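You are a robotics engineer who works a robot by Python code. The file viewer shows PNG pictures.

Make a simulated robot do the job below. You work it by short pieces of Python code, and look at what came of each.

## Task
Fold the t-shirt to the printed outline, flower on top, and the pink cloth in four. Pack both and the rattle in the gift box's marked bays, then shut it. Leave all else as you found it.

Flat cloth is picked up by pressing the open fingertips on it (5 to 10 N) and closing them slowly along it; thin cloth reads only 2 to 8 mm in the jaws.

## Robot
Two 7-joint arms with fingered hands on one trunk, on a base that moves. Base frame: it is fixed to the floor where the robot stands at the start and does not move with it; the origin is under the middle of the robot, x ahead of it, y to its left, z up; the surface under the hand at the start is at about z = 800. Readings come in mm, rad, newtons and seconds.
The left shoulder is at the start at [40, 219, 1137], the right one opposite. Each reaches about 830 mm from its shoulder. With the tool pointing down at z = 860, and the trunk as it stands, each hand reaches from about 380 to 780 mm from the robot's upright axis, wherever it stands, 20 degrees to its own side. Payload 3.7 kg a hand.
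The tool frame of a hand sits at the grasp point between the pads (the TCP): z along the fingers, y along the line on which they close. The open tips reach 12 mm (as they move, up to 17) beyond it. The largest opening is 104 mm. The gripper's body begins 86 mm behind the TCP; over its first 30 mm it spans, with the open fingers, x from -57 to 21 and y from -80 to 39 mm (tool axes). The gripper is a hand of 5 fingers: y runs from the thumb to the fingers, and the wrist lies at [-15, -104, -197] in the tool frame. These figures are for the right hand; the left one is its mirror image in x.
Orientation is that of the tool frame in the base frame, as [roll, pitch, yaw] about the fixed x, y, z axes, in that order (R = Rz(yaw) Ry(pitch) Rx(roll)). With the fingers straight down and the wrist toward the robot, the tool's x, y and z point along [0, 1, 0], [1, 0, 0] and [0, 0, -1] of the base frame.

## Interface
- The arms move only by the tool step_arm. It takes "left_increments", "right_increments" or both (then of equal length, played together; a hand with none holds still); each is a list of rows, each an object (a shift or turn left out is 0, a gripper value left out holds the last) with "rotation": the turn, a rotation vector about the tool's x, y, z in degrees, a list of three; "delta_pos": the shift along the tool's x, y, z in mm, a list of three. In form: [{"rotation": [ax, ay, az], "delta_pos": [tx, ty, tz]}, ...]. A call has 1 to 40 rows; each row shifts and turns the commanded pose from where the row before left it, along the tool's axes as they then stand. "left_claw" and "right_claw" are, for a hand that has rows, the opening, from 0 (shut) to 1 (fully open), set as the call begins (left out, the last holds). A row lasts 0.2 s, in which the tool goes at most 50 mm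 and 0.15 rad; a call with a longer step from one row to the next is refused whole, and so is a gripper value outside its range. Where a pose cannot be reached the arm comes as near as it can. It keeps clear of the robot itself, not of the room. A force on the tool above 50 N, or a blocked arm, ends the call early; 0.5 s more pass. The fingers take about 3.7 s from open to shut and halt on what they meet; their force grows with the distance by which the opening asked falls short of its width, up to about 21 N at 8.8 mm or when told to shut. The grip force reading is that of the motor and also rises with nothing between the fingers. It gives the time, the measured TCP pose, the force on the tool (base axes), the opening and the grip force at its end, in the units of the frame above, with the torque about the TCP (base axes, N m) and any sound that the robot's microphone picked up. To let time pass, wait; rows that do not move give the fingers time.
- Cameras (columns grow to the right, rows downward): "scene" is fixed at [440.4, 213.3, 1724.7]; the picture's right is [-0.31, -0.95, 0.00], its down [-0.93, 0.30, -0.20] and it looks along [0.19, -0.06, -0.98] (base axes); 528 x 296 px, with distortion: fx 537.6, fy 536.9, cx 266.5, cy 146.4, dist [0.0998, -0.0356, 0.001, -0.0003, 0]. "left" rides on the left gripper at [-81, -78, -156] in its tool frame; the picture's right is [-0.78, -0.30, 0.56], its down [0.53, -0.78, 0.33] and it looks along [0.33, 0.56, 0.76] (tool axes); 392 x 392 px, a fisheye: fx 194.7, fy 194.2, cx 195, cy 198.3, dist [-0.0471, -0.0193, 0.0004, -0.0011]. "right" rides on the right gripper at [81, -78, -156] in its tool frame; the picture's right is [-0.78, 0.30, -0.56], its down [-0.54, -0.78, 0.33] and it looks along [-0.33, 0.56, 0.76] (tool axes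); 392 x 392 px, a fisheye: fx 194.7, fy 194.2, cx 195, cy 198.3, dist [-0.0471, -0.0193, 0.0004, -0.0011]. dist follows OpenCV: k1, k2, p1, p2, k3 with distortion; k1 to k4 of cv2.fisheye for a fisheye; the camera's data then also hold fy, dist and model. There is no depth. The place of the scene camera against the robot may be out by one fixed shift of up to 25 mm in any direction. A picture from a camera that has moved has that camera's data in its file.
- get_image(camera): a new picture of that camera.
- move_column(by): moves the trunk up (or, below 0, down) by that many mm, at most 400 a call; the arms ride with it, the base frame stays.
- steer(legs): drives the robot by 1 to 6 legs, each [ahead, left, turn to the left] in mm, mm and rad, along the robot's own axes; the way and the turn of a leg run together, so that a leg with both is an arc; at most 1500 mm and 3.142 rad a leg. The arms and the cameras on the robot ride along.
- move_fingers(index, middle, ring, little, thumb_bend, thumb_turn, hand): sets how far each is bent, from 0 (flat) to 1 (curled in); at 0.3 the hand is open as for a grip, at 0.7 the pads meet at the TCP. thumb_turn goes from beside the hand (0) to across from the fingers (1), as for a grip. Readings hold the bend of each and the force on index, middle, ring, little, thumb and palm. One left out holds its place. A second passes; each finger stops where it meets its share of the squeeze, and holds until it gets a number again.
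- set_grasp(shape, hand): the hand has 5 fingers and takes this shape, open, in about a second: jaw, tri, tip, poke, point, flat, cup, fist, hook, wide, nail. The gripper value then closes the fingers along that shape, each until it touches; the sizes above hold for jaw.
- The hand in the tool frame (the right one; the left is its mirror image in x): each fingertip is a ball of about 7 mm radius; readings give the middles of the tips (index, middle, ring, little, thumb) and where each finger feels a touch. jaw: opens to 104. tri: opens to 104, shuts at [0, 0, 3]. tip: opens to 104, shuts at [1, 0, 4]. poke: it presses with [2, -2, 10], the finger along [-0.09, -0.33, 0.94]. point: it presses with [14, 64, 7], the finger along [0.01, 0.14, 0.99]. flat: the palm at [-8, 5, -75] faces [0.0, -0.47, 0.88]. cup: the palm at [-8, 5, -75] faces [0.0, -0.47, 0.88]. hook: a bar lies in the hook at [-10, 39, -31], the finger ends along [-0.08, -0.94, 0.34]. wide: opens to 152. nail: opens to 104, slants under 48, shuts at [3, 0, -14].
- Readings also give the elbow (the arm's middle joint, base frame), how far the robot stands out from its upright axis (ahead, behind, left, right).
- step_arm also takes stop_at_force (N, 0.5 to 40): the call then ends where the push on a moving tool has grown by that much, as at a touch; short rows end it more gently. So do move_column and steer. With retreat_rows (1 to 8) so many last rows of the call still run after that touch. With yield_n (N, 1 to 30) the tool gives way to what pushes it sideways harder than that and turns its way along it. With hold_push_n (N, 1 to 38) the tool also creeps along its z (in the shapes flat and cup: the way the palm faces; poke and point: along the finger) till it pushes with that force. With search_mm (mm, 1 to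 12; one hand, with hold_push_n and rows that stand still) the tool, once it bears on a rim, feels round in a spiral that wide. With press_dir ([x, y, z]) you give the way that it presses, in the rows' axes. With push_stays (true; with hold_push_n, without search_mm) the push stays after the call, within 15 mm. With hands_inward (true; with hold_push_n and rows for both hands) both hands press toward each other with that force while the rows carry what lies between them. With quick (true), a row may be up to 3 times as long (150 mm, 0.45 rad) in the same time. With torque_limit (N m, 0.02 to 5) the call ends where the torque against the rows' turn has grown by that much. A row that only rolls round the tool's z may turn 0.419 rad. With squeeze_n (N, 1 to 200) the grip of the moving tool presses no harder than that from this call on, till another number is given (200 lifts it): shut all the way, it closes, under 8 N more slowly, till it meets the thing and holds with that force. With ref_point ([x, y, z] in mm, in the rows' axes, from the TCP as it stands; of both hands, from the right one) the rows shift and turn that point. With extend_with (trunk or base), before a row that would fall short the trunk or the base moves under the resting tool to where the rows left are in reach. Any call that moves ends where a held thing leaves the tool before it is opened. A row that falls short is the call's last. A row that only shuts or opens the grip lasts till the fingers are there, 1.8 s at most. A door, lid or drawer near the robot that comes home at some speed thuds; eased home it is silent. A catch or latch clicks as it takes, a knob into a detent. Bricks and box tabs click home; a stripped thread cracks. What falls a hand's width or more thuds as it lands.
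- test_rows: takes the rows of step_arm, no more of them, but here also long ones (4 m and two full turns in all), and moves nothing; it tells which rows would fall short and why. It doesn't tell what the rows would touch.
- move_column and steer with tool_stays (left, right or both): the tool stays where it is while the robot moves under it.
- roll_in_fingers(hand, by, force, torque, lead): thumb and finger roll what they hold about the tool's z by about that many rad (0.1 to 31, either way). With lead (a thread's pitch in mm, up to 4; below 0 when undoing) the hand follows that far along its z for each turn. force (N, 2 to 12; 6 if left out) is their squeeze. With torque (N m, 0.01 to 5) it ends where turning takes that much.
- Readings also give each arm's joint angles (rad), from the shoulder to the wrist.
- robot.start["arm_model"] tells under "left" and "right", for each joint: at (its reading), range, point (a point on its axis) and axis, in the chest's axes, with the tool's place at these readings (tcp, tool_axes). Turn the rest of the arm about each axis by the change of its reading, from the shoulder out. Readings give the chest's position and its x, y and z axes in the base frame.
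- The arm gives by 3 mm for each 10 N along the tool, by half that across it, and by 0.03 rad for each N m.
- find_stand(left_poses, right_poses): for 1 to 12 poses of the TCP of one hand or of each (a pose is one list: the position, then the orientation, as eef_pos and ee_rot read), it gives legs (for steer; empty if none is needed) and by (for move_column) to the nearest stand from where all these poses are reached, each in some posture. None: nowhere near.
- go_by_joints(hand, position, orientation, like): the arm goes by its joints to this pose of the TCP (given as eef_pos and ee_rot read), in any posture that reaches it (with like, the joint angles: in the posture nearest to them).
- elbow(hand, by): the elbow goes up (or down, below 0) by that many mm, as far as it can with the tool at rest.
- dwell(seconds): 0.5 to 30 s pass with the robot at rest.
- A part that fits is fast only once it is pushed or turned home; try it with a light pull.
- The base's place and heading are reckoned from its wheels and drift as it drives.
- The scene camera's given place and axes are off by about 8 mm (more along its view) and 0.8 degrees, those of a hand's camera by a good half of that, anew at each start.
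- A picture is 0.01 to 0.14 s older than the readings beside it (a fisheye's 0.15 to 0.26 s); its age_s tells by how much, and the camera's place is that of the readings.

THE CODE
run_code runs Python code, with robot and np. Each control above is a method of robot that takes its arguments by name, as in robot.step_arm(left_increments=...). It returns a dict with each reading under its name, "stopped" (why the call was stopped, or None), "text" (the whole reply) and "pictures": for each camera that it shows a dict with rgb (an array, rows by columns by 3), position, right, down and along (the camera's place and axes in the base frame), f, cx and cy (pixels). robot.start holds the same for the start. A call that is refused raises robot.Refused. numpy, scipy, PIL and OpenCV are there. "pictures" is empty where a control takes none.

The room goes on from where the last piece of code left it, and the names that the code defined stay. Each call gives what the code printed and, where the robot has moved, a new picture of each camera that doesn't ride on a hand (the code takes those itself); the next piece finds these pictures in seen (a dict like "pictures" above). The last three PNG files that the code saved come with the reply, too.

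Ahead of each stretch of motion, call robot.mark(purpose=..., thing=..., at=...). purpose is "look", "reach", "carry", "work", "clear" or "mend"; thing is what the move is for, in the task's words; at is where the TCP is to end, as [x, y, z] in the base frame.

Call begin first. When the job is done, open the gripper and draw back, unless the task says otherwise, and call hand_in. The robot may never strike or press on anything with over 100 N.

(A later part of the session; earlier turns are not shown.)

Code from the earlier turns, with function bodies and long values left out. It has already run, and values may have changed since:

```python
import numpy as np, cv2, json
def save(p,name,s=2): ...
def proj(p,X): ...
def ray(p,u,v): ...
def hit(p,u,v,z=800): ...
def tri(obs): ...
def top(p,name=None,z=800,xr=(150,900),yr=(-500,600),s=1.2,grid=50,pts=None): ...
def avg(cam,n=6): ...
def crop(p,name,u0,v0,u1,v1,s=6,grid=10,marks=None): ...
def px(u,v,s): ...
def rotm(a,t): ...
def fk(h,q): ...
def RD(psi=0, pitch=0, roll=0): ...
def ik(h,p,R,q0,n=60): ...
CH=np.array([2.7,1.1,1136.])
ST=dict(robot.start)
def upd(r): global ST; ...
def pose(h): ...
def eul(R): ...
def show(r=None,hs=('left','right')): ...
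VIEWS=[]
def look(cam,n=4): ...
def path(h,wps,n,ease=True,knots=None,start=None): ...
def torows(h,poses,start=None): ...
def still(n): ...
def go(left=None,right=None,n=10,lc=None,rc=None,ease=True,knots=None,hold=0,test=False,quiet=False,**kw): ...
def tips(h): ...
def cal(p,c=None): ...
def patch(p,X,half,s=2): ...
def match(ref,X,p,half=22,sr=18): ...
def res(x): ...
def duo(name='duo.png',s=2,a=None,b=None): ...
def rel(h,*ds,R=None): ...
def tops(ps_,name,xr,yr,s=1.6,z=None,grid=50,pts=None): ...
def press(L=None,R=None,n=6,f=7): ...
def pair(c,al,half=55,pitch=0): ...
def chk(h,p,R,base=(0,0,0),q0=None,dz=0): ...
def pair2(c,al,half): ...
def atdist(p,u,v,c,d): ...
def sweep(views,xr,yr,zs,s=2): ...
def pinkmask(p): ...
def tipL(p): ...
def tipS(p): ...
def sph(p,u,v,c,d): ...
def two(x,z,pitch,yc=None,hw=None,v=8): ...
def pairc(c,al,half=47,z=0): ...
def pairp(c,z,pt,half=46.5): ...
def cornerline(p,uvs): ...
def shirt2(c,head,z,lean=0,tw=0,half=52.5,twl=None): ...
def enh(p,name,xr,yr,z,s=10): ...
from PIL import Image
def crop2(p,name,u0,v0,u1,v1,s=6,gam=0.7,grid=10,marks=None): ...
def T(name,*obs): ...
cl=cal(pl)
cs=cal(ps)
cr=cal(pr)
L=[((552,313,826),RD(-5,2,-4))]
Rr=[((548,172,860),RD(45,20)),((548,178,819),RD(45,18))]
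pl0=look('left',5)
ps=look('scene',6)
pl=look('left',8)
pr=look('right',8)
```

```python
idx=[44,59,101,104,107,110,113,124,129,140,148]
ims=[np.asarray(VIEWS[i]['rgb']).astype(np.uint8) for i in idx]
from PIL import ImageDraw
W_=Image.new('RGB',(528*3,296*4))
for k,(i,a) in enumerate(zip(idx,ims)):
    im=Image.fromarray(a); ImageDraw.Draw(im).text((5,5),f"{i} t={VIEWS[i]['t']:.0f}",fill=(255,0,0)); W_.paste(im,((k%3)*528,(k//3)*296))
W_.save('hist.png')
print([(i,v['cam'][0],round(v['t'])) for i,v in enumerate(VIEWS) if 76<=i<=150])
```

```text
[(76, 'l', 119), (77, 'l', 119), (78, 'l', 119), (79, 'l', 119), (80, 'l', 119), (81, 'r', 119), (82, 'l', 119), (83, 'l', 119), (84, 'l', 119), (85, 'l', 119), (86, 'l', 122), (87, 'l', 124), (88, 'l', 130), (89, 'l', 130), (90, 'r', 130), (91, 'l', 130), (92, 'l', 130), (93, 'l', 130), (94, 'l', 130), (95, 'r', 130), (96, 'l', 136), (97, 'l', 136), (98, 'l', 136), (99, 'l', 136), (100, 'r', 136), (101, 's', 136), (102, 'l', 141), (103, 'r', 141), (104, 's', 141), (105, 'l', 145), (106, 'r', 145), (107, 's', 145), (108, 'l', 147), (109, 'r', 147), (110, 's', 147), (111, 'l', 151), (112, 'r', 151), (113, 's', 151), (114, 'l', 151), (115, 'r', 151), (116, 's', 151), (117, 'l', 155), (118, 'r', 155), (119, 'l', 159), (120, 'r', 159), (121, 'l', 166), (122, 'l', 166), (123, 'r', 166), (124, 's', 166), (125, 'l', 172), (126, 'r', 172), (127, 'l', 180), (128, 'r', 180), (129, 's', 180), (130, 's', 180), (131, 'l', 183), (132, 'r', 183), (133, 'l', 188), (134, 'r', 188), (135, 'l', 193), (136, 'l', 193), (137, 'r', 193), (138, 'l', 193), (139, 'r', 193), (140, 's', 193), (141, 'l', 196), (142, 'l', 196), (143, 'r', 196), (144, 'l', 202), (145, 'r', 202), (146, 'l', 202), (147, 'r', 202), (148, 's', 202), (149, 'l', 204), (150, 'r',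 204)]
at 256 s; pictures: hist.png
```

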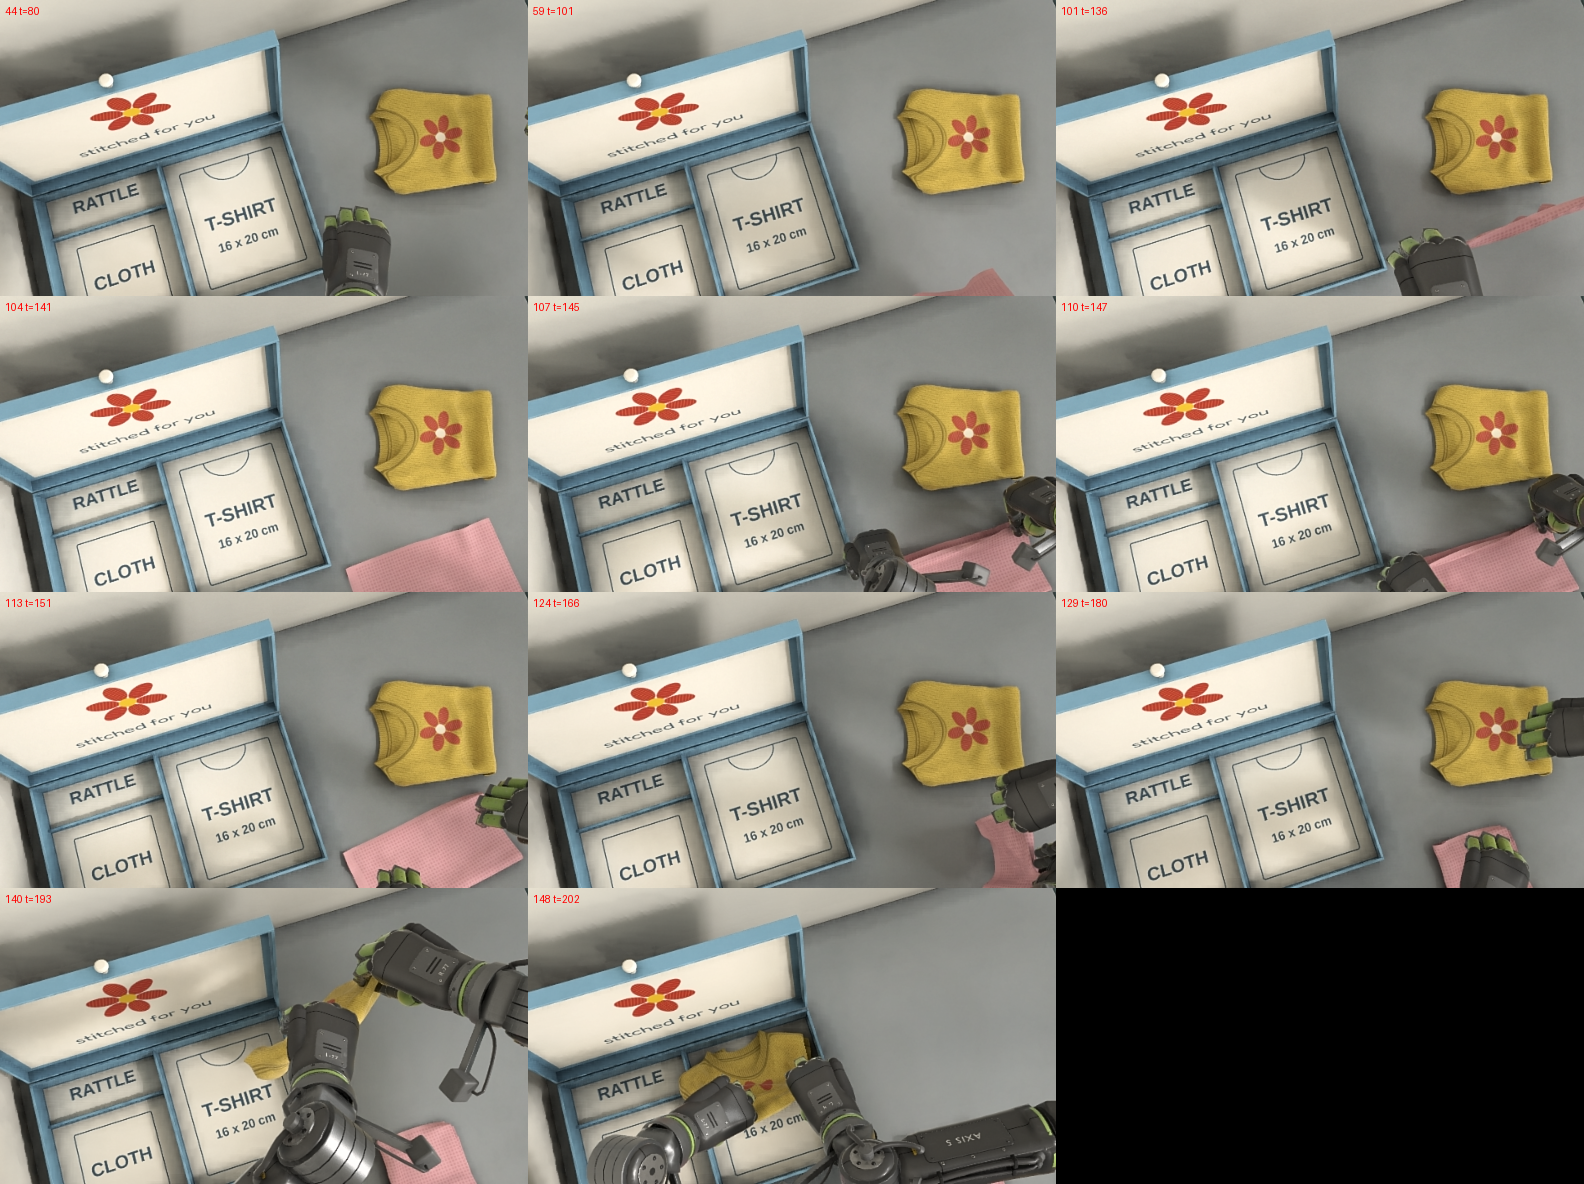

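```python
print([(i,v['cam'][0],round(v['t']),(v['tool'][0].round(0).tolist() if 'tool' in v else '')) for i,v in enumerate(VIEWS) if i<=46])
idx=[6,13,18,31]
W_=Image.new('RGB',(528*3,296*3))
for k,i in enumerate(idx):
    im=Image.fromarray(np.asarray(VIEWS[i]['rgb']).astype(np.uint8)).resize((792,444)); ImageDraw.Draw(im).text((5,5),f"{i} t={VIEWS[i]['t']:.0f}",fill=(255,0,0)); W_.paste(im,((k%2)*792,(k//2)*444))
W_.save('hist.png')
idx=[i for i in range(7,44) if VIEWS[i]['cam']!='scene']
sel=idx[:32]
W2=Image.new('RGB',(262*6,262*6))
for k,i in enumerate(idx[:36]):
    im=Image.fromarray(np.asarray(VIEWS[i]['rgb']).astype(np.uint8)).resize((262,262)); ImageDraw.Draw(im).text((2,2),f"{i}{VIEWS[i]['cam'][0]} {VIEWS[i]['t']:.0f}",fill=(255,0,0)); W2.paste(im,((k%6)*262,(k//6)*262))
W2.save('hist2.png')
```

```text
[(0, 's', 0, ''), (1, 'l', 0, [598.0, 216.0, 1007.0]), (2, 'r', 0, [426.0, 32.0, 1158.0]), (3, 'r', 5, [500.0, -300.0, 960.0]), (4, 'l', 8, [519.0, 16.0, 900.0]), (5, 'r', 8, [516.0, -304.0, 900.0]), (6, 's', 8, ''), (7, 'l', 11, [524.0, 14.0, 816.0]), (8, 'r', 11, [515.0, -305.0, 807.0]), (9, 'l', 16, [524.0, 13.0, 816.0]), (10, 'r', 16, [515.0, -304.0, 808.0]), (11, 'l', 19, [464.0, 14.0, 993.0]), (12, 'r', 19, [454.0, -304.0, 983.0]), (13, 's', 19, ''), (14, 'l', 24, [645.0, 13.0, 822.0]), (15, 'r', 24, [643.0, -304.0, 814.0]), (16, 'l', 28, [515.0, 15.0, 910.0]), (17, 'r', 28, [512.0, -303.0, 902.0]), (18, 's', 28, ''), (19, 'l', 34, [533.0, 8.0, 816.0]), (20, 'r', 34, [536.0, -308.0, 806.0]), (21, 'l', 37, [657.0, 8.0, 966.0]), (22, 'r', 37, [656.0, -308.0, 958.0]), (23, 'l', 37, [657.0, 8.0, 966.0]), (24, 'r', 37, [656.0, -308.0, 958.0]), (25, 'l', 42, [532.0, 9.0, 822.0]), (26, 'r', 42, [534.0, -308.0, 814.0]), (27, 'l', 43, [510.0, 9.0, 822.0]), (28,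 'r', 43, [511.0, -308.0, 813.0]), (29, 'l', 48, [460.0, -15.0, 925.0]), (30, 'r', 48, [500.0, -285.0, 917.0]), (31, 's', 48, ''), (32, 'l', 52, [474.0, -140.0, 834.0]), (33, 'r', 52, [582.0, -140.0, 826.0]), (34, 'l', 58, [473.0, -142.0, 819.0]), (35, 'r', 58, [580.0, -138.0, 808.0]), (36, 'l', 62, [480.0, -52.0, 1003.0]), (37, 'r', 62, [590.0, -67.0, 994.0]), (38, 'l', 62, [480.0, -52.0, 1003.0]), (39, 'r', 62, [590.0, -67.0, 994.0]), (40, 'l', 74, [463.0, -178.0, 829.0]), (41, 'r', 74, [572.0, -202.0, 819.0]), (42, 'l', 80, [404.0, 91.0, 986.0]), (43, 'r', 80, [469.0, -214.0, 975.0]), (44, 's', 80, ''), (45, 'l', 80, [404.0, 91.0, 986.0]), (46, 'l', 82, [208.0, 92.0, 986.0])]
at 256 s; pictures: hist.png, hist2.png
```

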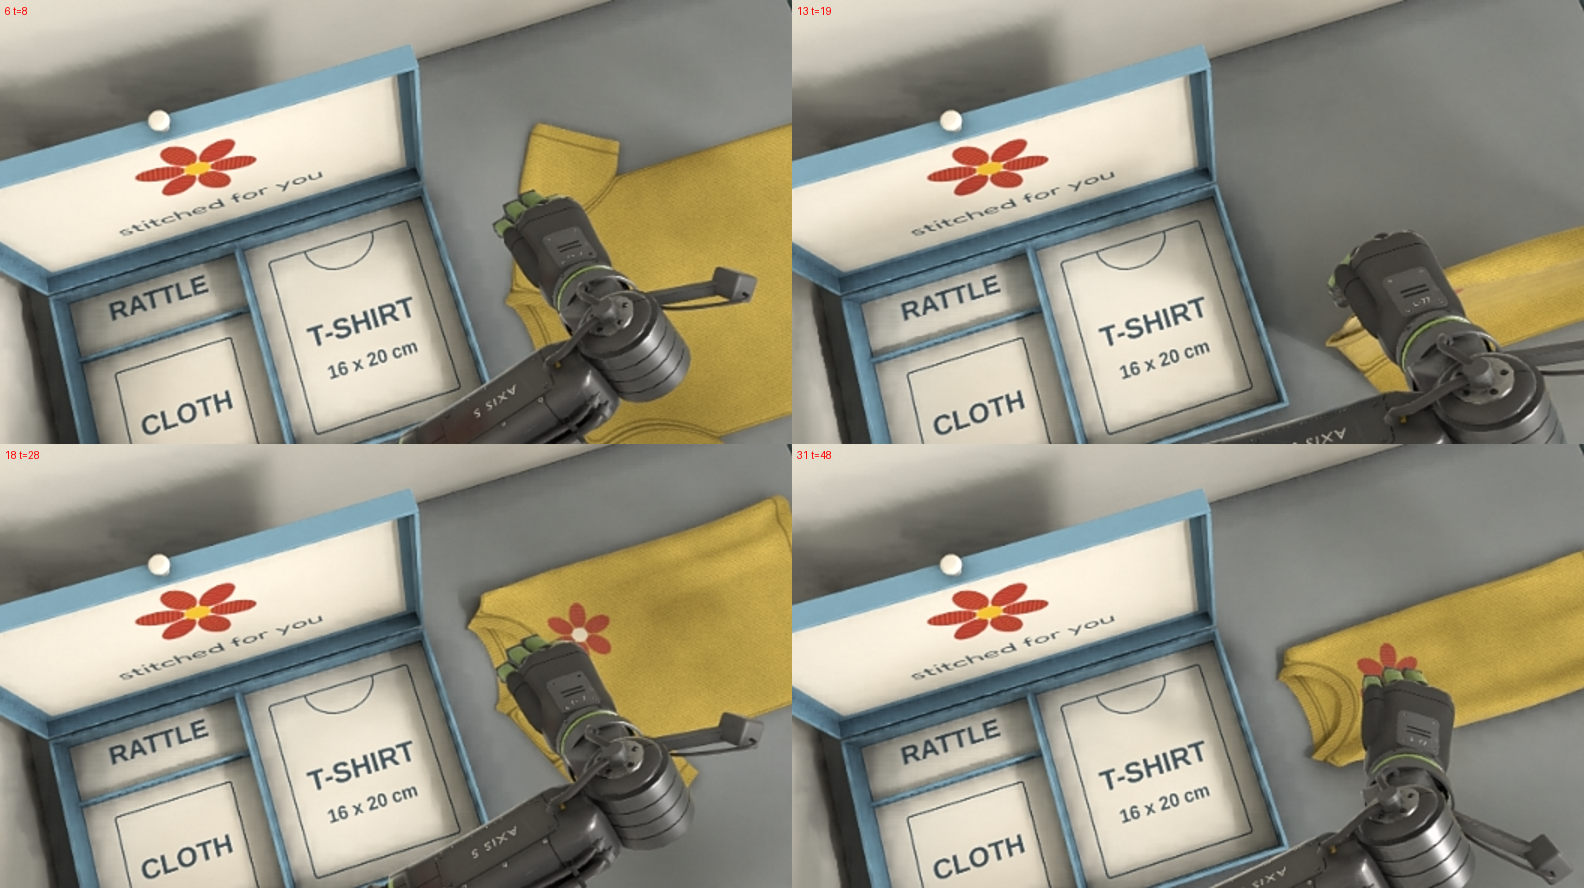

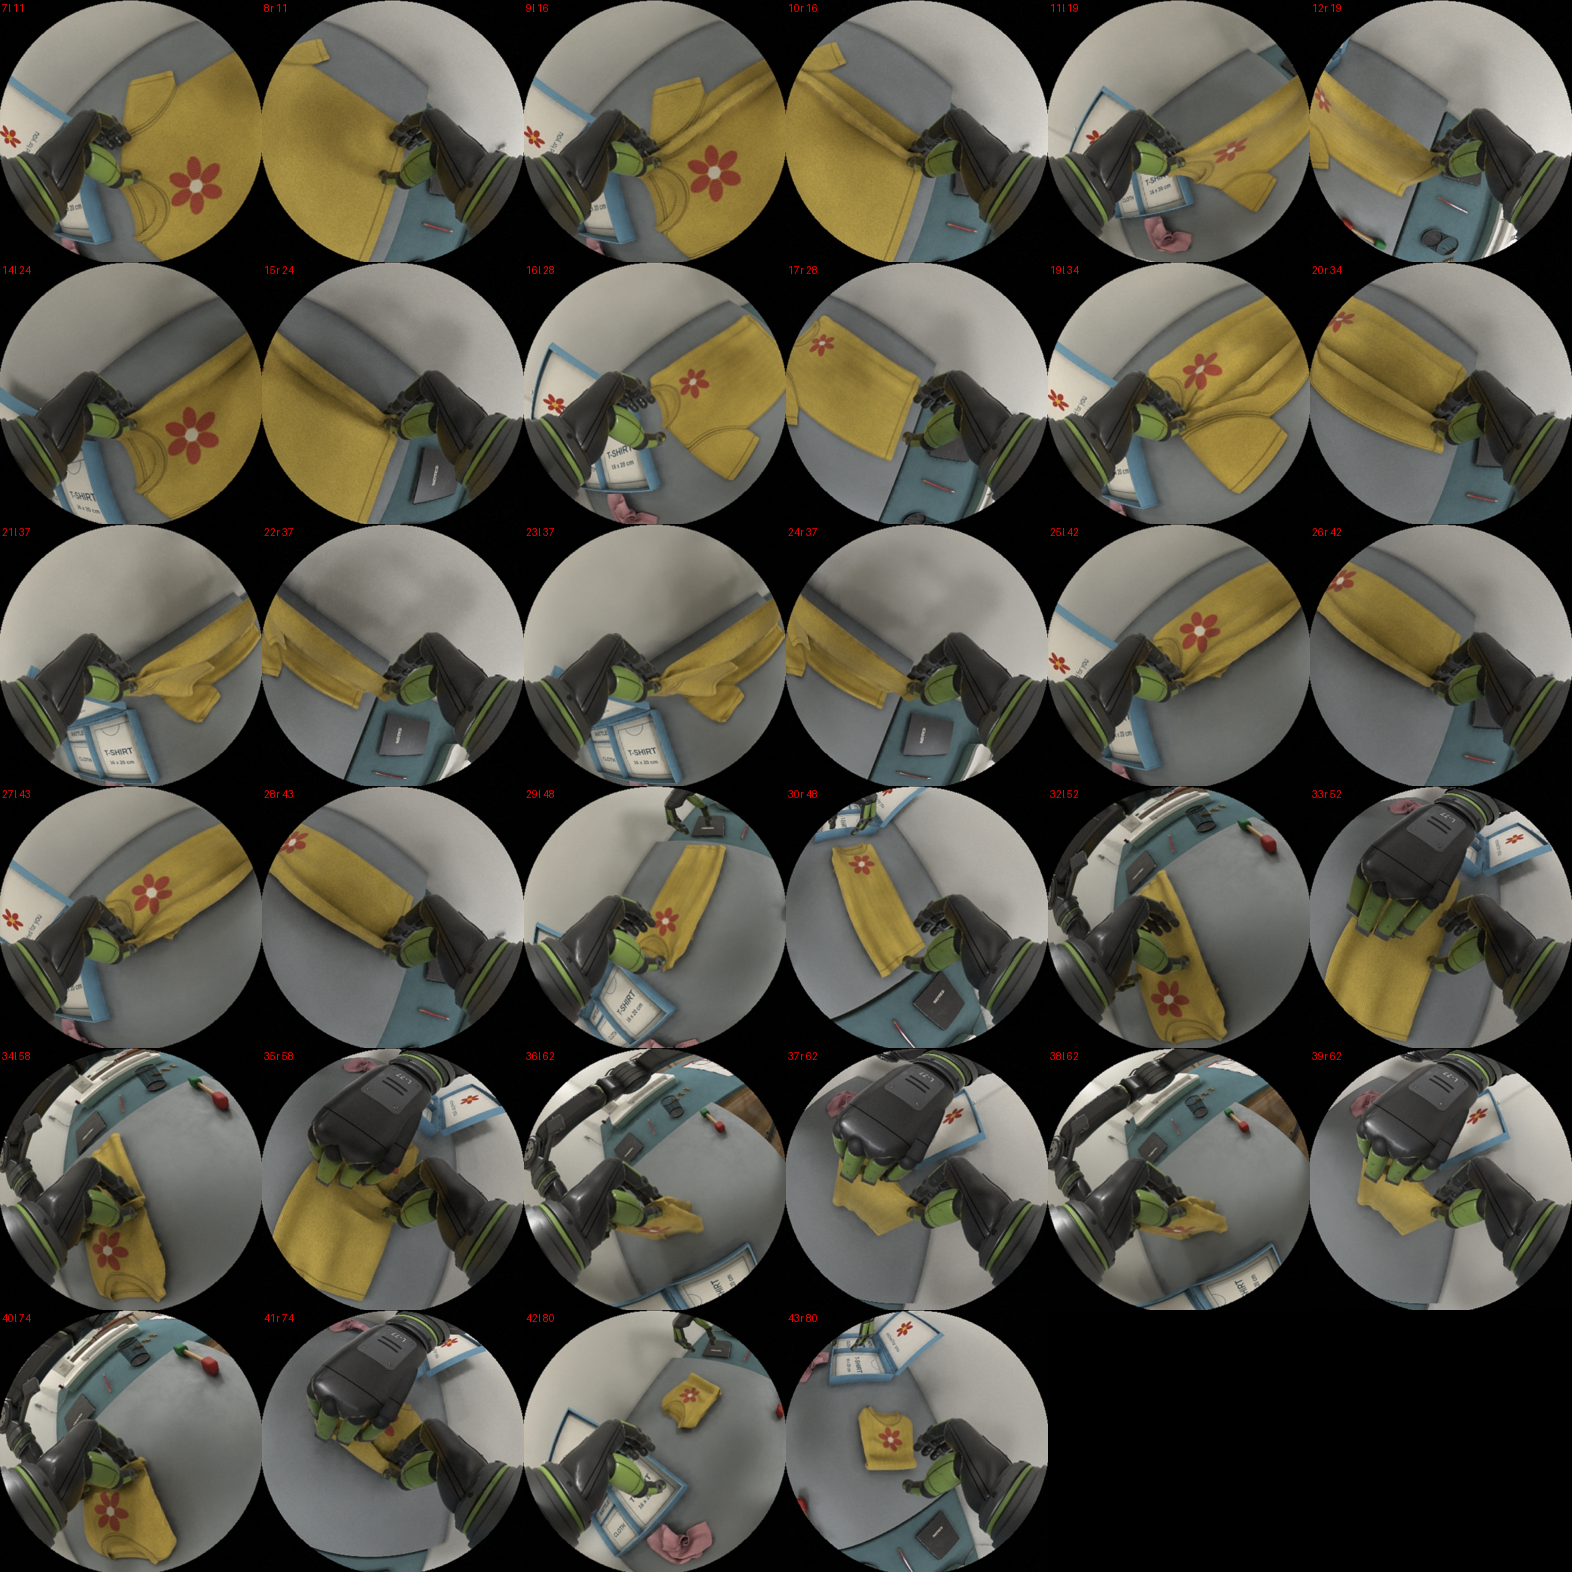

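```python
print(ST['stands out'],ST['robot x, y, heading'],ST['chest position'],ST['trunk travel left (down, up)'],CH)
am=robot.start['arm_model']
for h in('left','right'):
    m=am[h]; js=m['joints'] if isinstance(m,dict) and 'joints' in m else m
    print(h,[j['range'] for j in js] if isinstance(js,list) else js.keys())
qL=np.array(ST['left_joint angles']); qR=np.array(ST['right_joint angles'])
for base in [(-20,1,0),(10,1,0),(-20,1,0.17)]:
    print('base',base)
    for psi,pit in[(35,6),(25,6),(45,6),(35,12)]:
        print(' R collar',psi,pit,chk('right',(612,210,814),RD(psi,pit),base=base,q0=qR))
    print(' L collar',chk('left',(608,282,822),RD(-25,2),base=base,q0=qL))
for base in [(-20,1,0),(-120,1,0),(-160,1,0)]:
    print('base',base)
    print(' R top',chk('right',(440,185,1020),RD(35,6),base=base,q0=qR)); print(' L top',chk('left',(440,285,1028),RD(-30,2),base=base,q0=qL))
    print(' R near',chk('right',(255,185,815),RD(35,0),base=base,q0=qR)); print(' L near',chk('left',(255,285,823),RD(-30,0),base=base,q0=qL))
    print(' R sh',chk('right',(275,160,808),RD(20,0),base=base,q0=qR)); print(' L sh',chk('left',(275,300,817),RD(-20,0),base=base,q0=qL))
```

```text
[610.0, 360.0, 450.0, 280.0] [-19.7, 0.9, 0.0] [-13.7, 2.3, 1134.0] [-373.0, 99.0] [2.700e+00 1.100e+00 1.136e+03]
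left dict_keys(['at', 'range', 'point', 'axis', 'slides', 'tcp', 'tool_axes'])
right dict_keys(['at', 'range', 'point', 'axis', 'slides', 'tcp', 'tool_axes'])
base (-20, 1, 0)
 R collar 35 6 err138/9 mg0.02 q[ 1.3  -0.38 -1.34  0.05  1.17 -0.6   0.01] elb[ 298.  -82. 1064.]
 R collar 25 6 err155/7 mg0.02 q[ 1.32 -0.38 -1.28  0.05  0.98 -0.58  0.23] elb[ 300.  -82. 1072.]
 R collar 45 6 err98/3 mg0.02 q[ 1.29 -0.38 -1.36  0.05  1.58 -0.61 -0.5 ] elb[ 297.  -82. 1061.]
 R collar 35 12 err15/1 mg0.02 q[ 1.23 -0.38 -1.4   0.39  0.91 -0.56  0.35] elb[ 292.  -82. 1044.]
 L collar err0/0 mg0.85 q[ 0.79  0.56 -0.46  1.22  0.91 -1.16 -0.27] elb[228. 381. 958.]
base (10, 1, 0)
 R collar 35 6 err0/0 mg0.05 q[ 1.23 -0.35 -1.42  0.56  0.88 -0.74  0.45] elb[ 326.  -91. 1044.]
 R collar 25 6 err5/0 mg0.02 q[ 1.23 -0.38 -1.42  0.55  0.7  -0.82  0.72] elb[ 321.  -82. 1043.]
 R collar 45 6 err0/0 mg0.05 q[ 1.25 -0.35 -1.41  0.48  1.13 -0.68  0.08] elb[ 327.  -91. 1048.]
 R collar 35 12 err0/0 mg0.14 q[ 1.18 -0.26 -1.42  0.74  0.68 -0.7   0.62] elb[ 330. -118. 1025.]
 L collar err0/0 mg0.83 q[ 0.7   0.63 -0.45  1.39  0.92 -1.18 -0.19] elb[233. 399. 949.]
base (-20, 1, 0.17)
 R collar 35 6 err0/0 mg0.29 q[ 1.24 -0.11 -1.39  0.7   0.84 -0.78  0.53] elb[ 340. -103. 1039.]
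 R collar 25 6 err0/0 mg0.25 q[ 1.23 -0.15 -1.37  0.7   0.66 -0.87  0.78] elb[ 335.  -92. 1036.]
 R collar 45 6 err0/0 mg0.30 q[ 1.25 -0.1  -1.39  0.65  1.07 -0.71  0.19] elb[ 342. -106. 1042.]
 R collar 35 12 err0/0 mg0.36 q[ 1.18 -0.04 -1.37  0.85  0.65 -0.73  0.68] elb[ 341. -127. 1021.]
 L collar err0/0 mg0.73 q[ 0.97  0.33 -0.61  0.97  0.92 -1.1  -0.37] elb[223. 359. 979.]
base (-20, 1, 0)
 R top err0/0 mg0.38 q[ 1.69 -0.02 -1.48  1.56  1.05 -1.26  1.06] elb[ 334. -191. 1176.]
 L top err0/0 mg0.53 q[ 1.04  1.18 -0.63  1.99  1.44 -1.39  0.17] elb[ 143.  508. 1084.]
 R near err0/0 mg0.27 q[ 1.04 -0.13 -1.66  1.9   0.43 -1.59  1.35] elb[ 289. -157.  978.]
 L near err2/0 mg0.02 q[-0.58  0.7   0.44  2.49  0.99 -1.3  -0.17] elb[-95. 430. 928.]
 R sh err0/0 mg0.28 q[ 1.04 -0.12 -1.68  1.9   0.41 -1.73  1.56] elb[ 289. -162.  977.]
 L sh err0/0 mg0.05 q[-0.55  0.72  0.39  2.47  0.86 -1.27  0.01] elb[-85. 435. 928.]
base (-120, 1, 0)
 R top err0/0 mg0.30 q[ 1.63 -0.11 -1.42  1.13  1.11 -1.12  0.7 ] elb[ 232. -165. 1160.]
 L top err0/0 mg0.60 q[ 1.22  0.91 -0.77  1.57  1.34 -1.4  -0.01] elb[ 117.  463. 1082.]
 R near err0/0 mg0.34 q[ 1.11 -0.06 -1.56  1.68  0.53 -1.37  1.14] elb[ 203. -179.  996.]
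 L near err0/0 mg0.29 q[-0.13  1.02 -0.02  2.22  1.01 -1.13  0.05] elb[-81. 491. 971.]
 R sh err0/0 mg0.35 q[ 1.1  -0.05 -1.57  1.67  0.48 -1.49  1.35] elb[ 202. -182.  994.]
 L sh err0/0 mg0.33 q[-0.08  0.99 -0.05  2.18  0.89 -1.16  0.21] elb[-73. 485. 961.]
base (-160, 1, 0)
 R top err0/0 mg0.22 q[ 1.63 -0.18 -1.4   0.87  1.17 -1.06  0.51] elb[ 187. -141. 1159.]
 L top err0/0 mg0.60 q[ 1.27  0.79 -0.77  1.37  1.29 -1.41 -0.11] elb[ 106.  437. 1083.]
 R near err0/0 mg0.35 q[ 1.13 -0.06 -1.53  1.56  0.58 -1.28  1.05] elb[ 166. -180. 1003.]
 L near err0/0 mg0.42 q[ 0.1   0.99 -0.18  2.09  1.02 -1.16  0.02] elb[-83. 483. 963.]
 R sh err0/0 mg0.35 q[ 1.12 -0.05 -1.53  1.55  0.51 -1.41  1.26] elb[ 164. -183.  999.]
 L sh err0/0 mg0.46 q[ 0.13  0.95 -0.19  2.05  0.89 -1.18  0.17] elb[-76. 476. 953.]
at 256 s; pictures: none, as the robot has not moved
```

```python
robot.mark(purpose='mend',thing='t-shirt',at=[605,285,880])
r=go([((560,312,905),RD(-25,2,0))],[((552,160,900),RD(40,14))],n=5,lc=0.33)
r=upd(robot.steer(legs=[[0,0,0.17]],tool_stays='both')); show(r); print(r['robot x, y, heading'],r['stopped'])
r=upd(robot.set_grasp(shape='tip',hand='right')); print(r['right_fingertips'])
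ps=look('scene',8); pl=look('left',8); pr=look('right',8)
crop2(pl,'c2.png',150,130,370,350,s=4)
crop2(pr,'c3.png',25,125,215,295,s=5)
crop2(ps,'c1.png',145,135,330,296,s=5,grid=20)
```

```text
t 257.0 stopped None
  left [559.9 312.4 905.3] psi -25 z [ 0.03 -0.02 -1.  ] F [0.0, -0.1, -0.3] w 35.4 gf 0.1 ff [0.0, 0.1, 0.0, 0.0, 0.1, 0.0] 
      q [0.728, 0.637, -0.216, 1.541, 0.911, -1.47, -0.216] elb [209.1, 405.0, 956.9]
  right [552.3 159.8 899.5] psi 40 z [ 0.19  0.16 -0.97] F [0.2, 0.1, -0.4] w 0.0 gf 3.2 ff [0.0, 0.1, 0.0, 0.1, 0.1, 0.1] 
      q [1.372, 0.077, -1.518, 1.335, 0.78, -0.833, 0.792] elb [336.0, -222.9, 1074.0]
  >> ["left joints allow a turn about the tool's z of: [1.396, -1.571]", "right joints allow a turn about the tool's z of: [1.396, -1.222]"]
t 259.4 stopped None
  left [560.7 310.5 905.1] psi -25 z [ 0.03 -0.02 -1.  ] F [0.1, 0.1, -0.2] w 35.4 gf 0.1 ff [0.0, 0.0, 0.0, 0.1, 0.1, 0.0] 
      q [0.901, 0.429, -0.379, 1.356, 0.862, -1.438, -0.29] elb [202.1, 387.1, 969.0]
  right [551.9 158.7 899.9] psi 40 z [ 0.19  0.16 -0.97] F [0.1, 0.3, -0.1] w 0.0 gf 2.9 ff [0.1, 0.0, 0.0, 0.1, 0.1, 0.0] 
      q [1.374, 0.309, -1.52, 1.527, 0.709, -0.908, 0.93] elb [371.0, -235.0, 1077.3]
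[-15.2, -1.7, 0.167] None
[[2.6, 52.4, 5.1], [-9.4, -4.6, -43.1], [-24.2, -7.0, -53.4], [-35.2, -8.6, -58.7], [-1.7, -57.1, 1.5]]
at 262 s; pictures: scene, c2.png, c3.png, c1.png
```

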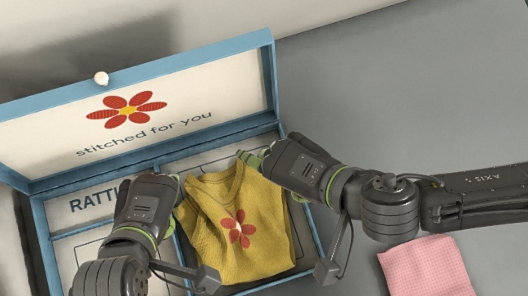

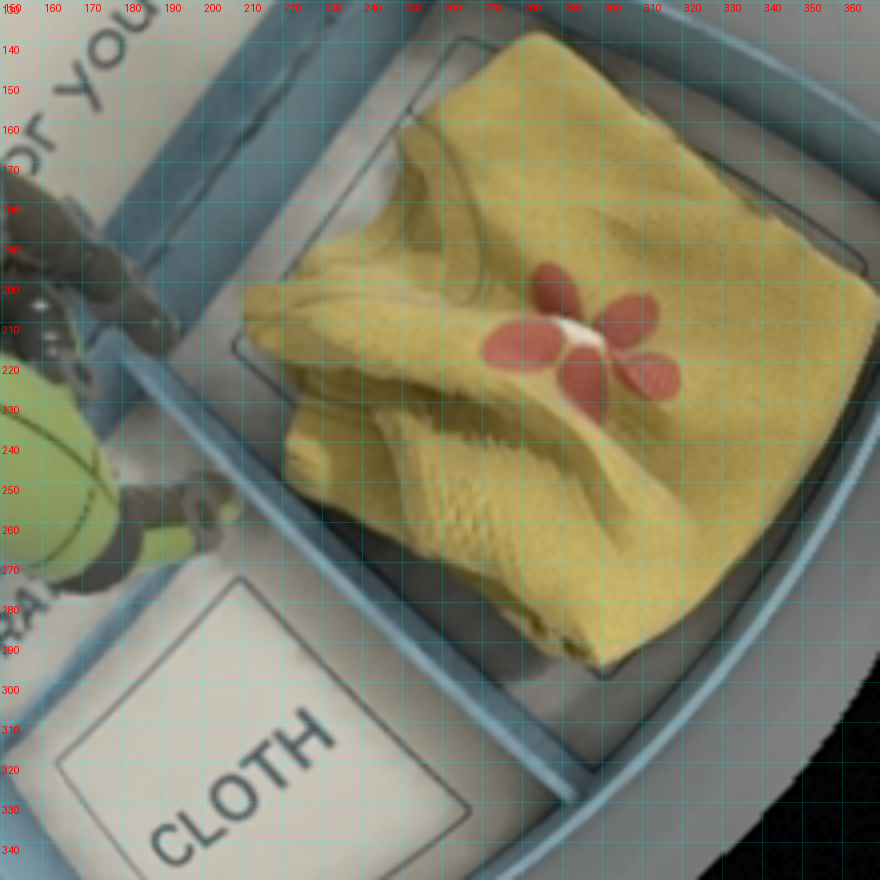

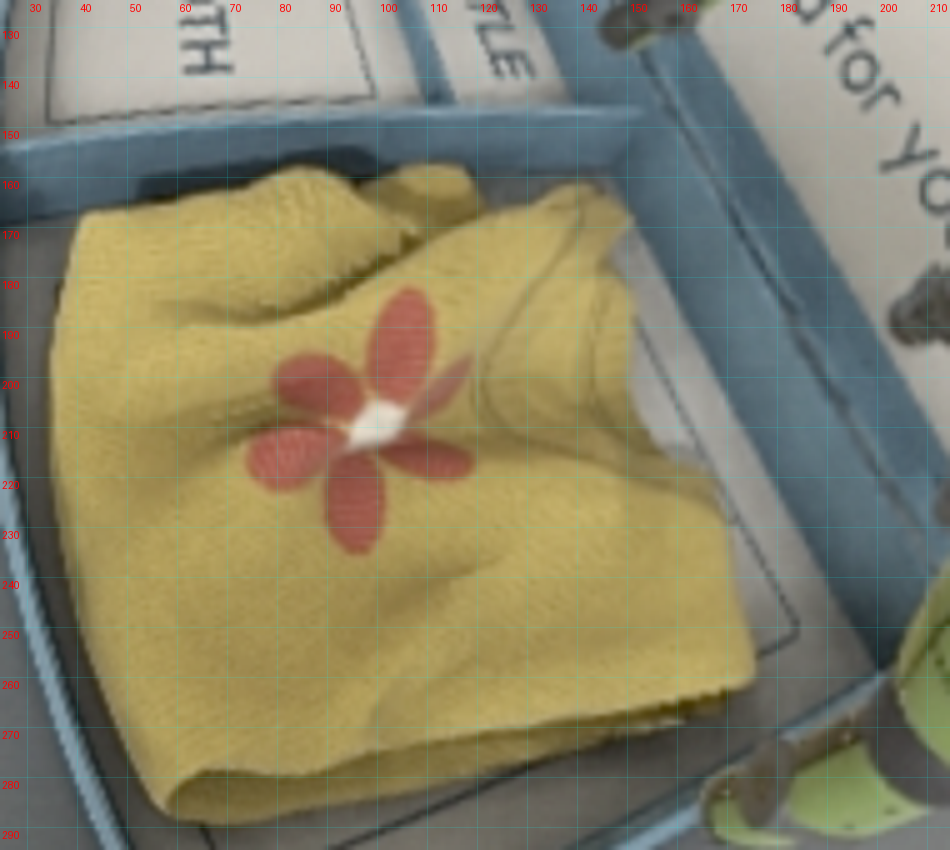

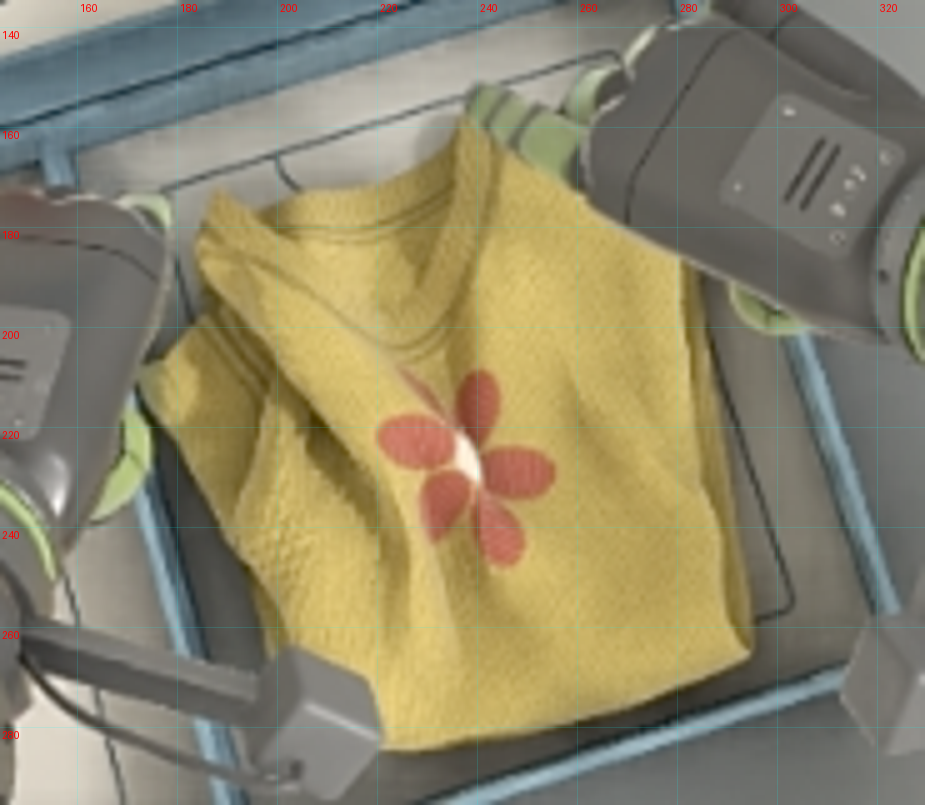

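```python
cl=cal(pl); cs=cal(ps); cr=cal(pr)
print('outline far-right: scene',hit(cs,267.5,144.5,805).round(0),'L',hit(cl,265,138.5,812).round(0),'R',hit(cr,184,251,804).round(0))
print('outline far-left: scene',hit(cs,176,172.5,805).round(0),'L',hit(cl,207.5,215.5,812).round(0))
A=T('collarL',(cs,187.5,172),(cr,151,168),(cl,211,200))
T('seamL',(cs,184,183),(cr,141,162))
for z in (810,815,820,825): print(z,'collarR',hit(cs,236.5,159,z).round(0),hit(cr,166,221,z).round(0),hit(cl,249,161,z+7).round(0),'shR',hit(cr,175,261,z).round(0),'hem',hit(cr,168,264,z).round(0))
print(hit(cl,211,200,A[2]+7).round(0),hit(cl,210,208,A[2]+7).round(0))
```

```text
outline far-right: scene [623. 148. 805.] L [618. 147. 812.] R [613. 147. 804.]
outline far-left: scene [626. 310. 805.] L [624. 301. 812.]
collarL [614. 284. 835.] [[2.8, -0.4], [2.7, -0.4], [-0.6, 4.8]]
seamL [600. 300. 830.] [[-0.3, 0.4], [0.4, 0.2]]
810 collarR [615. 206. 810.] [606. 200. 810.] [616. 196. 817.] shR [583. 140. 810.] hem [569. 142. 810.]
815 collarR [614. 206. 815.] [602. 199. 815.] [613. 198. 822.] shR [579. 141. 815.] hem [566. 142. 815.]
820 collarR [613. 206. 820.] [597. 198. 820.] [609. 199. 827.] shR [575. 141. 820.] hem [562. 142. 820.]
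825 collarR [612. 206. 825.] [593. 197. 825.] [606. 201. 832.] shR [571. 141. 825.] hem [559. 142. 825.]
[613. 278. 842.] [606. 287. 842.]
at 262 s; pictures: none, as the robot has not moved
```

```python
robot.mark(purpose='mend',thing='t-shirt',at=[610,279,822])
RLp=RD(-6,2,0); RRp=RD(20,5,18)
L=[((600,285,885),RD(-12,2,0)),((609,279,860),RLp),((609,279,830),RLp)]
Rr=[((580,140,885),RRp)]
go(L,Rr,n=9,test=True)
r=go(L,Rr,n=9,lc=0.29,rc=0.3)
print(tips('left').round(0))
pl0=look('left',5)
crop2(pl0,'c1.png',140,150,290,300,s=6)
```

```text
TEST every row is in reach
left fingertips at the last pose, as now bent (base frame): [[633.0, 276.0, 827.0], [604.0, 287.0, 878.0], [603.0, 304.0, 885.0], [603.0, 315.0, 892.0], [584.0, 281.0, 826.0]]
right fingertips at the last pose, as now bent (base frame): [[635.0, 160.0, 888.0], [581.0, 115.0, 926.0], [584.0, 98.0, 929.0], [587.0, 85.0, 932.0], [525.0, 120.0, 879.0]]
t 264.6 stopped None
  left [609.  278.  830.3] psi -6 z [ 0.03 -0.   -1.  ] F [0.3, 0.4, 0.4] w 29.2 gf 0.0 ff [0.1, 0.0, 0.0, 0.0, 0.0, 0.0] 
      q [0.866, 0.267, -0.471, 1.183, 0.513, -1.216, 0.056] elb [217.1, 338.1, 949.0]
  right [580.5 139.5 885. ] psi 20 z [-0.03  0.32 -0.95] F [0.0, 0.1, -0.4] w 30.9 gf 0.1 ff [0.0, 0.1, 0.0, 0.0, 0.0, 0.1] 
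      q [1.299, 0.318, -1.398, 1.377, 0.857, -0.927, 1.091] elb [366.0, -239.1, 1055.9]
  >> ["left joints allow a turn about the tool's z of: [0.873, -1.571]", "right joints allow a turn about the tool's z of: [1.571, -1.396]"]
[[630. 275. 826.]
 [605. 287. 878.]
 [602. 304. 886.]
 [603. 316. 891.]
 [586. 280. 827.]]
at 265 s; pictures: scene, c1.png
```

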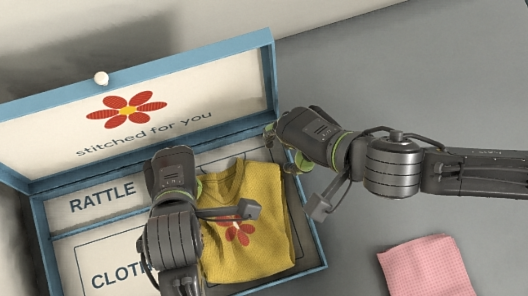

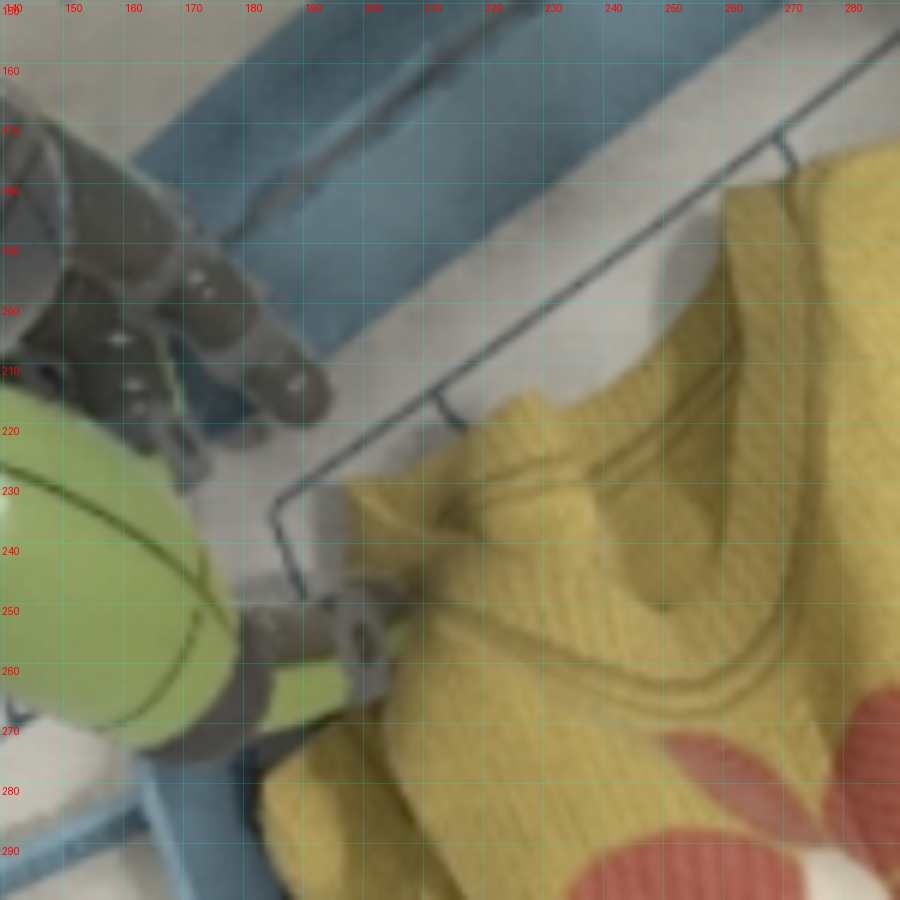

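```python
r=go([],None,n=6,hold_push_n=6,quiet=True)
p,R=pose('left'); print(p)
r=go([(p+[-4,0,0],None)],None,n=8,lc=0,hold_push_n=6)
r=go([((603,288,845),RD(-12,2,-4)),((600,304,858),RD(-20,2,-8))],None,n=4)
ps=look('scene',6); pl=look('left',6); pr=look('right',8)
crop2(pl,'c2.png',140,130,340,330,s=4)
crop2(pr,'c3.png',60,130,260,320,s=5)
crop2(ps,'c1.png',145,135,330,296,s=5,grid=20)
```

```text
>> ["left joints allow a turn about the tool's z of: [0.873, -1.571]"]
[609.8 278.  826.7]
t 269.9 stopped None
  left [606.5 278.  823.6] psi -6 z [ 0.04 -0.   -1.  ] F [1.7, -0.8, 6.0] w 0.0 gf 21.3 ff [0.0, 0.0, 0.0, 0.1, 0.0, 0.0] 
      q [0.846, 0.271, -0.469, 1.19, 0.511, -1.201, 0.056] elb [212.9, 337.9, 945.1]
  >> ["left joints allow a turn about the tool's z of: [0.873, -1.571]"]
t 271.2 stopped None
  left [599.1 304.4 854.6] psi -20 z [-0.01 -0.14 -0.99] F [0.2, -0.1, -0.4] w 0.0 gf 16.0 ff [0.0, 0.0, 0.0, 0.0, 0.1, 0.0] 
      q [0.944, 0.332, -0.372, 1.037, 0.874, -1.283, -0.332] elb [221.9, 360.8, 974.0]
  >> ["left joints allow a turn about the tool's z of: [0.524, -1.92]"]
at 273 s; pictures: scene, c2.png, c3.png, c1.png
```

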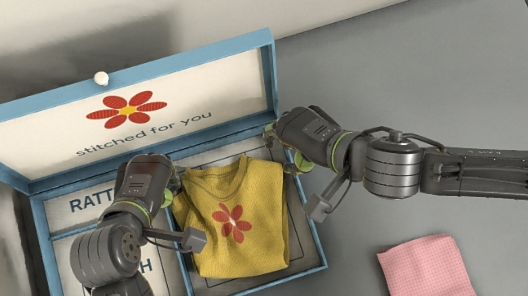

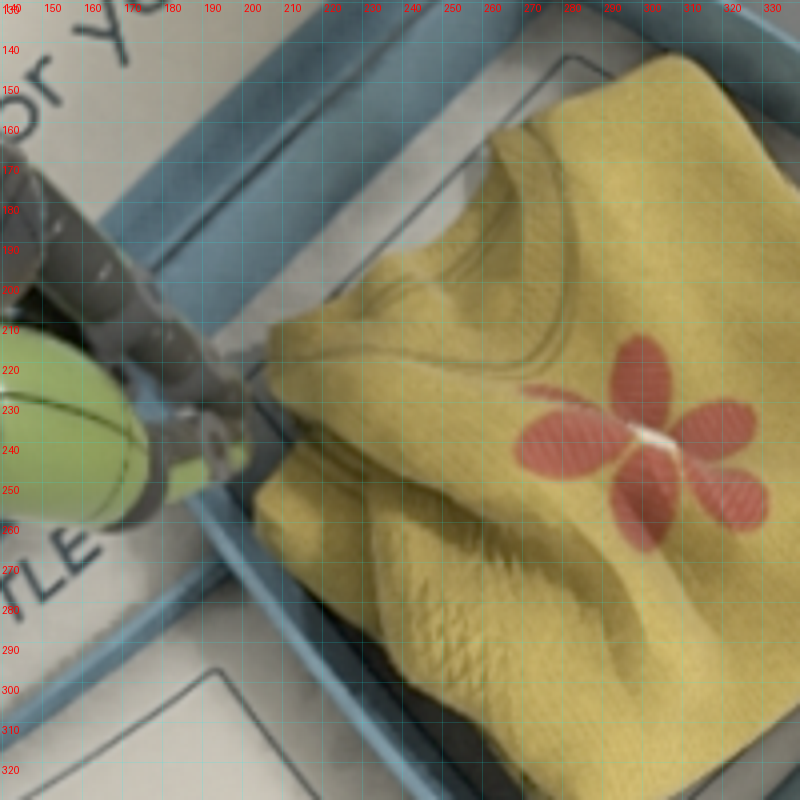

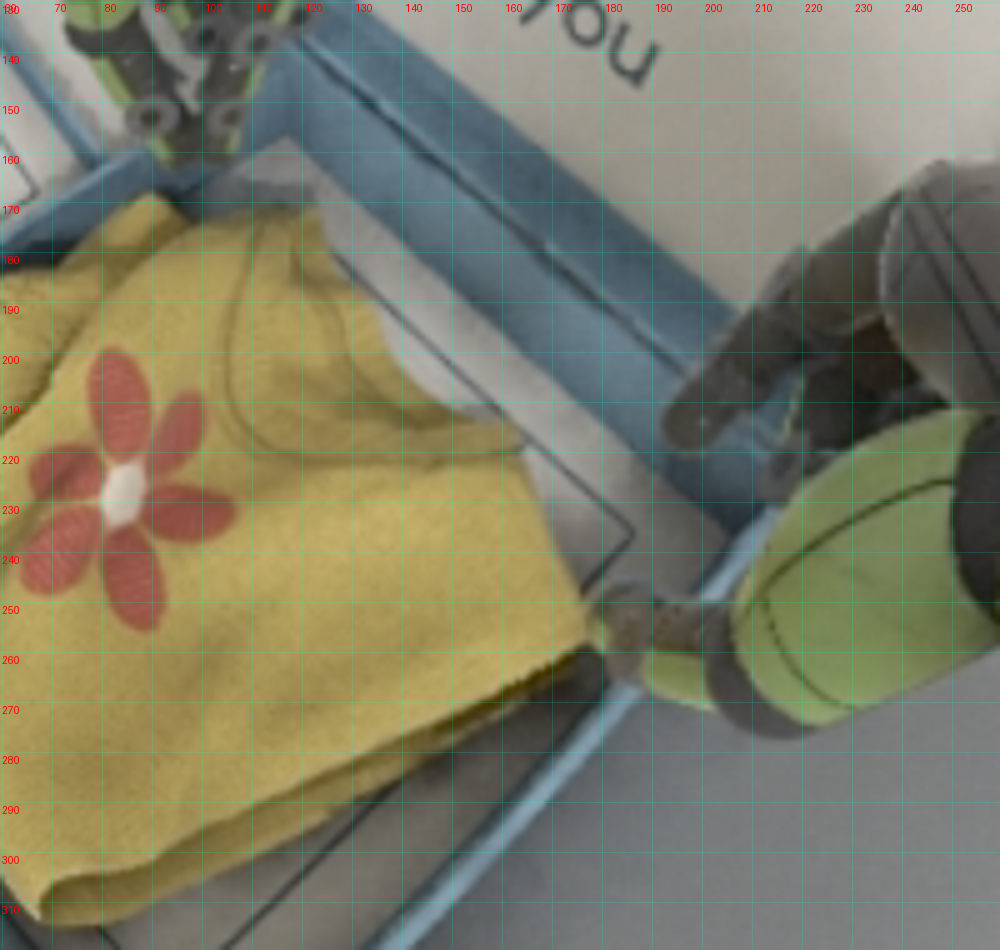

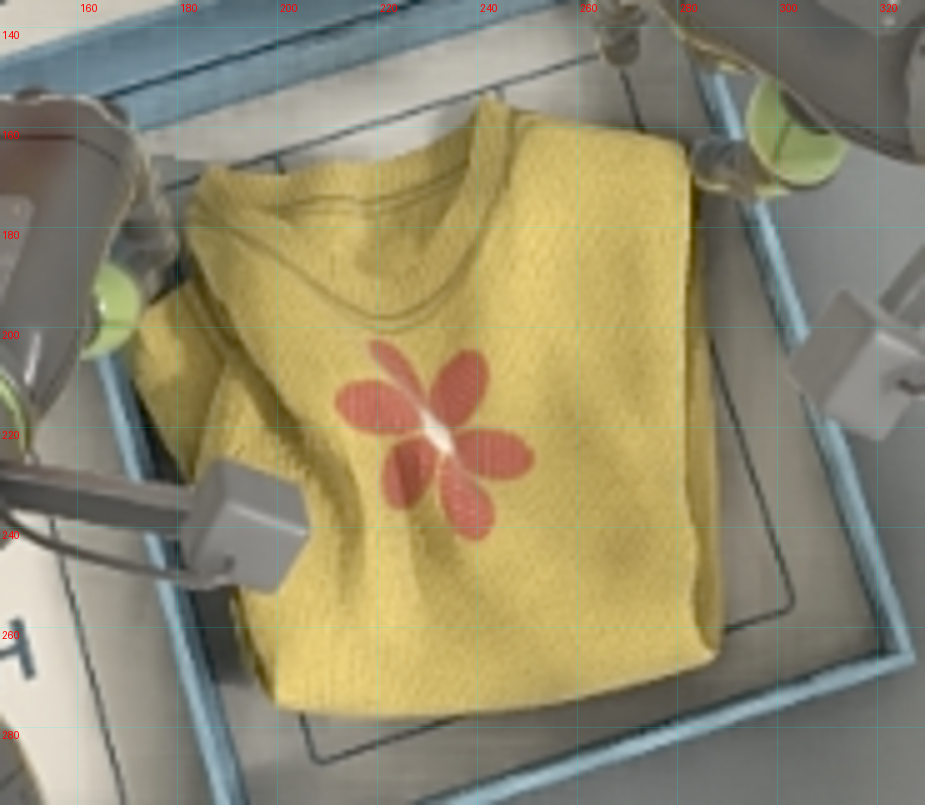

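```python
cl=cal(pl); cs=cal(ps); cr=cal(pr)
print('outline far-right R',hit(cr,186.3,236,804).round(0), hit(cr,186.3,236,800).round(0))
for z in (808,812,816,820): print(z,'collarR',hit(cs,241,154,z).round(0),hit(cr,163,215,z).round(0),'seam',hit(cs,247,157,z).round(0),hit(cr,164,221,z).round(0),'shR',hit(cs,281,164,z).round(0),hit(cr,177,256,z).round(0),'backneck',hit(cr,148,209,z).round(0),hit(cr,138,198,z).round(0))
print('foldL',hit(cs,199.5,276,835).round(0),'foldR',hit(cs,288,265,820).round(0),'collarL',hit(cs,186,168,830).round(0))
print('far wall foot R',hit(cr,116,157,804).round(0),hit(cr,205,234,804).round(0))
```

```text
outline far-right R [616. 145. 804.] [618. 145. 800.]
808 collarR [621. 196. 808.] [615. 190. 808.] seam [613. 188. 808.] [609. 183. 808.] shR [583. 137. 808.] [581. 136. 808.] backneck [606. 212. 808.] [609. 235. 808.]
812 collarR [620. 196. 812.] [613. 189. 812.] seam [612. 188. 812.] [607. 182. 812.] shR [582. 137. 812.] [579. 136. 812.] backneck [604. 211. 812.] [606. 234. 812.]
816 collarR [619. 196. 816.] [611. 188. 816.] seam [611. 188. 816.] [605. 181. 816.] shR [582. 138. 816.] [578. 136. 816.] backneck [602. 209. 816.] [604. 232. 816.]
820 collarR [619. 196. 820.] [609. 188. 820.] seam [611. 188. 820.] [603. 180. 820.] shR [581. 138. 820.] [576. 136. 820.] backneck [600. 208. 820.] [602. 230. 820.]
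foldL [452. 318. 835.] foldR [422. 181. 820.] collarL [623. 289. 830.]
far wall foot R [640. 326. 804.] [639. 126. 804.]
at 273 s; pictures: none, as the robot has not moved
```

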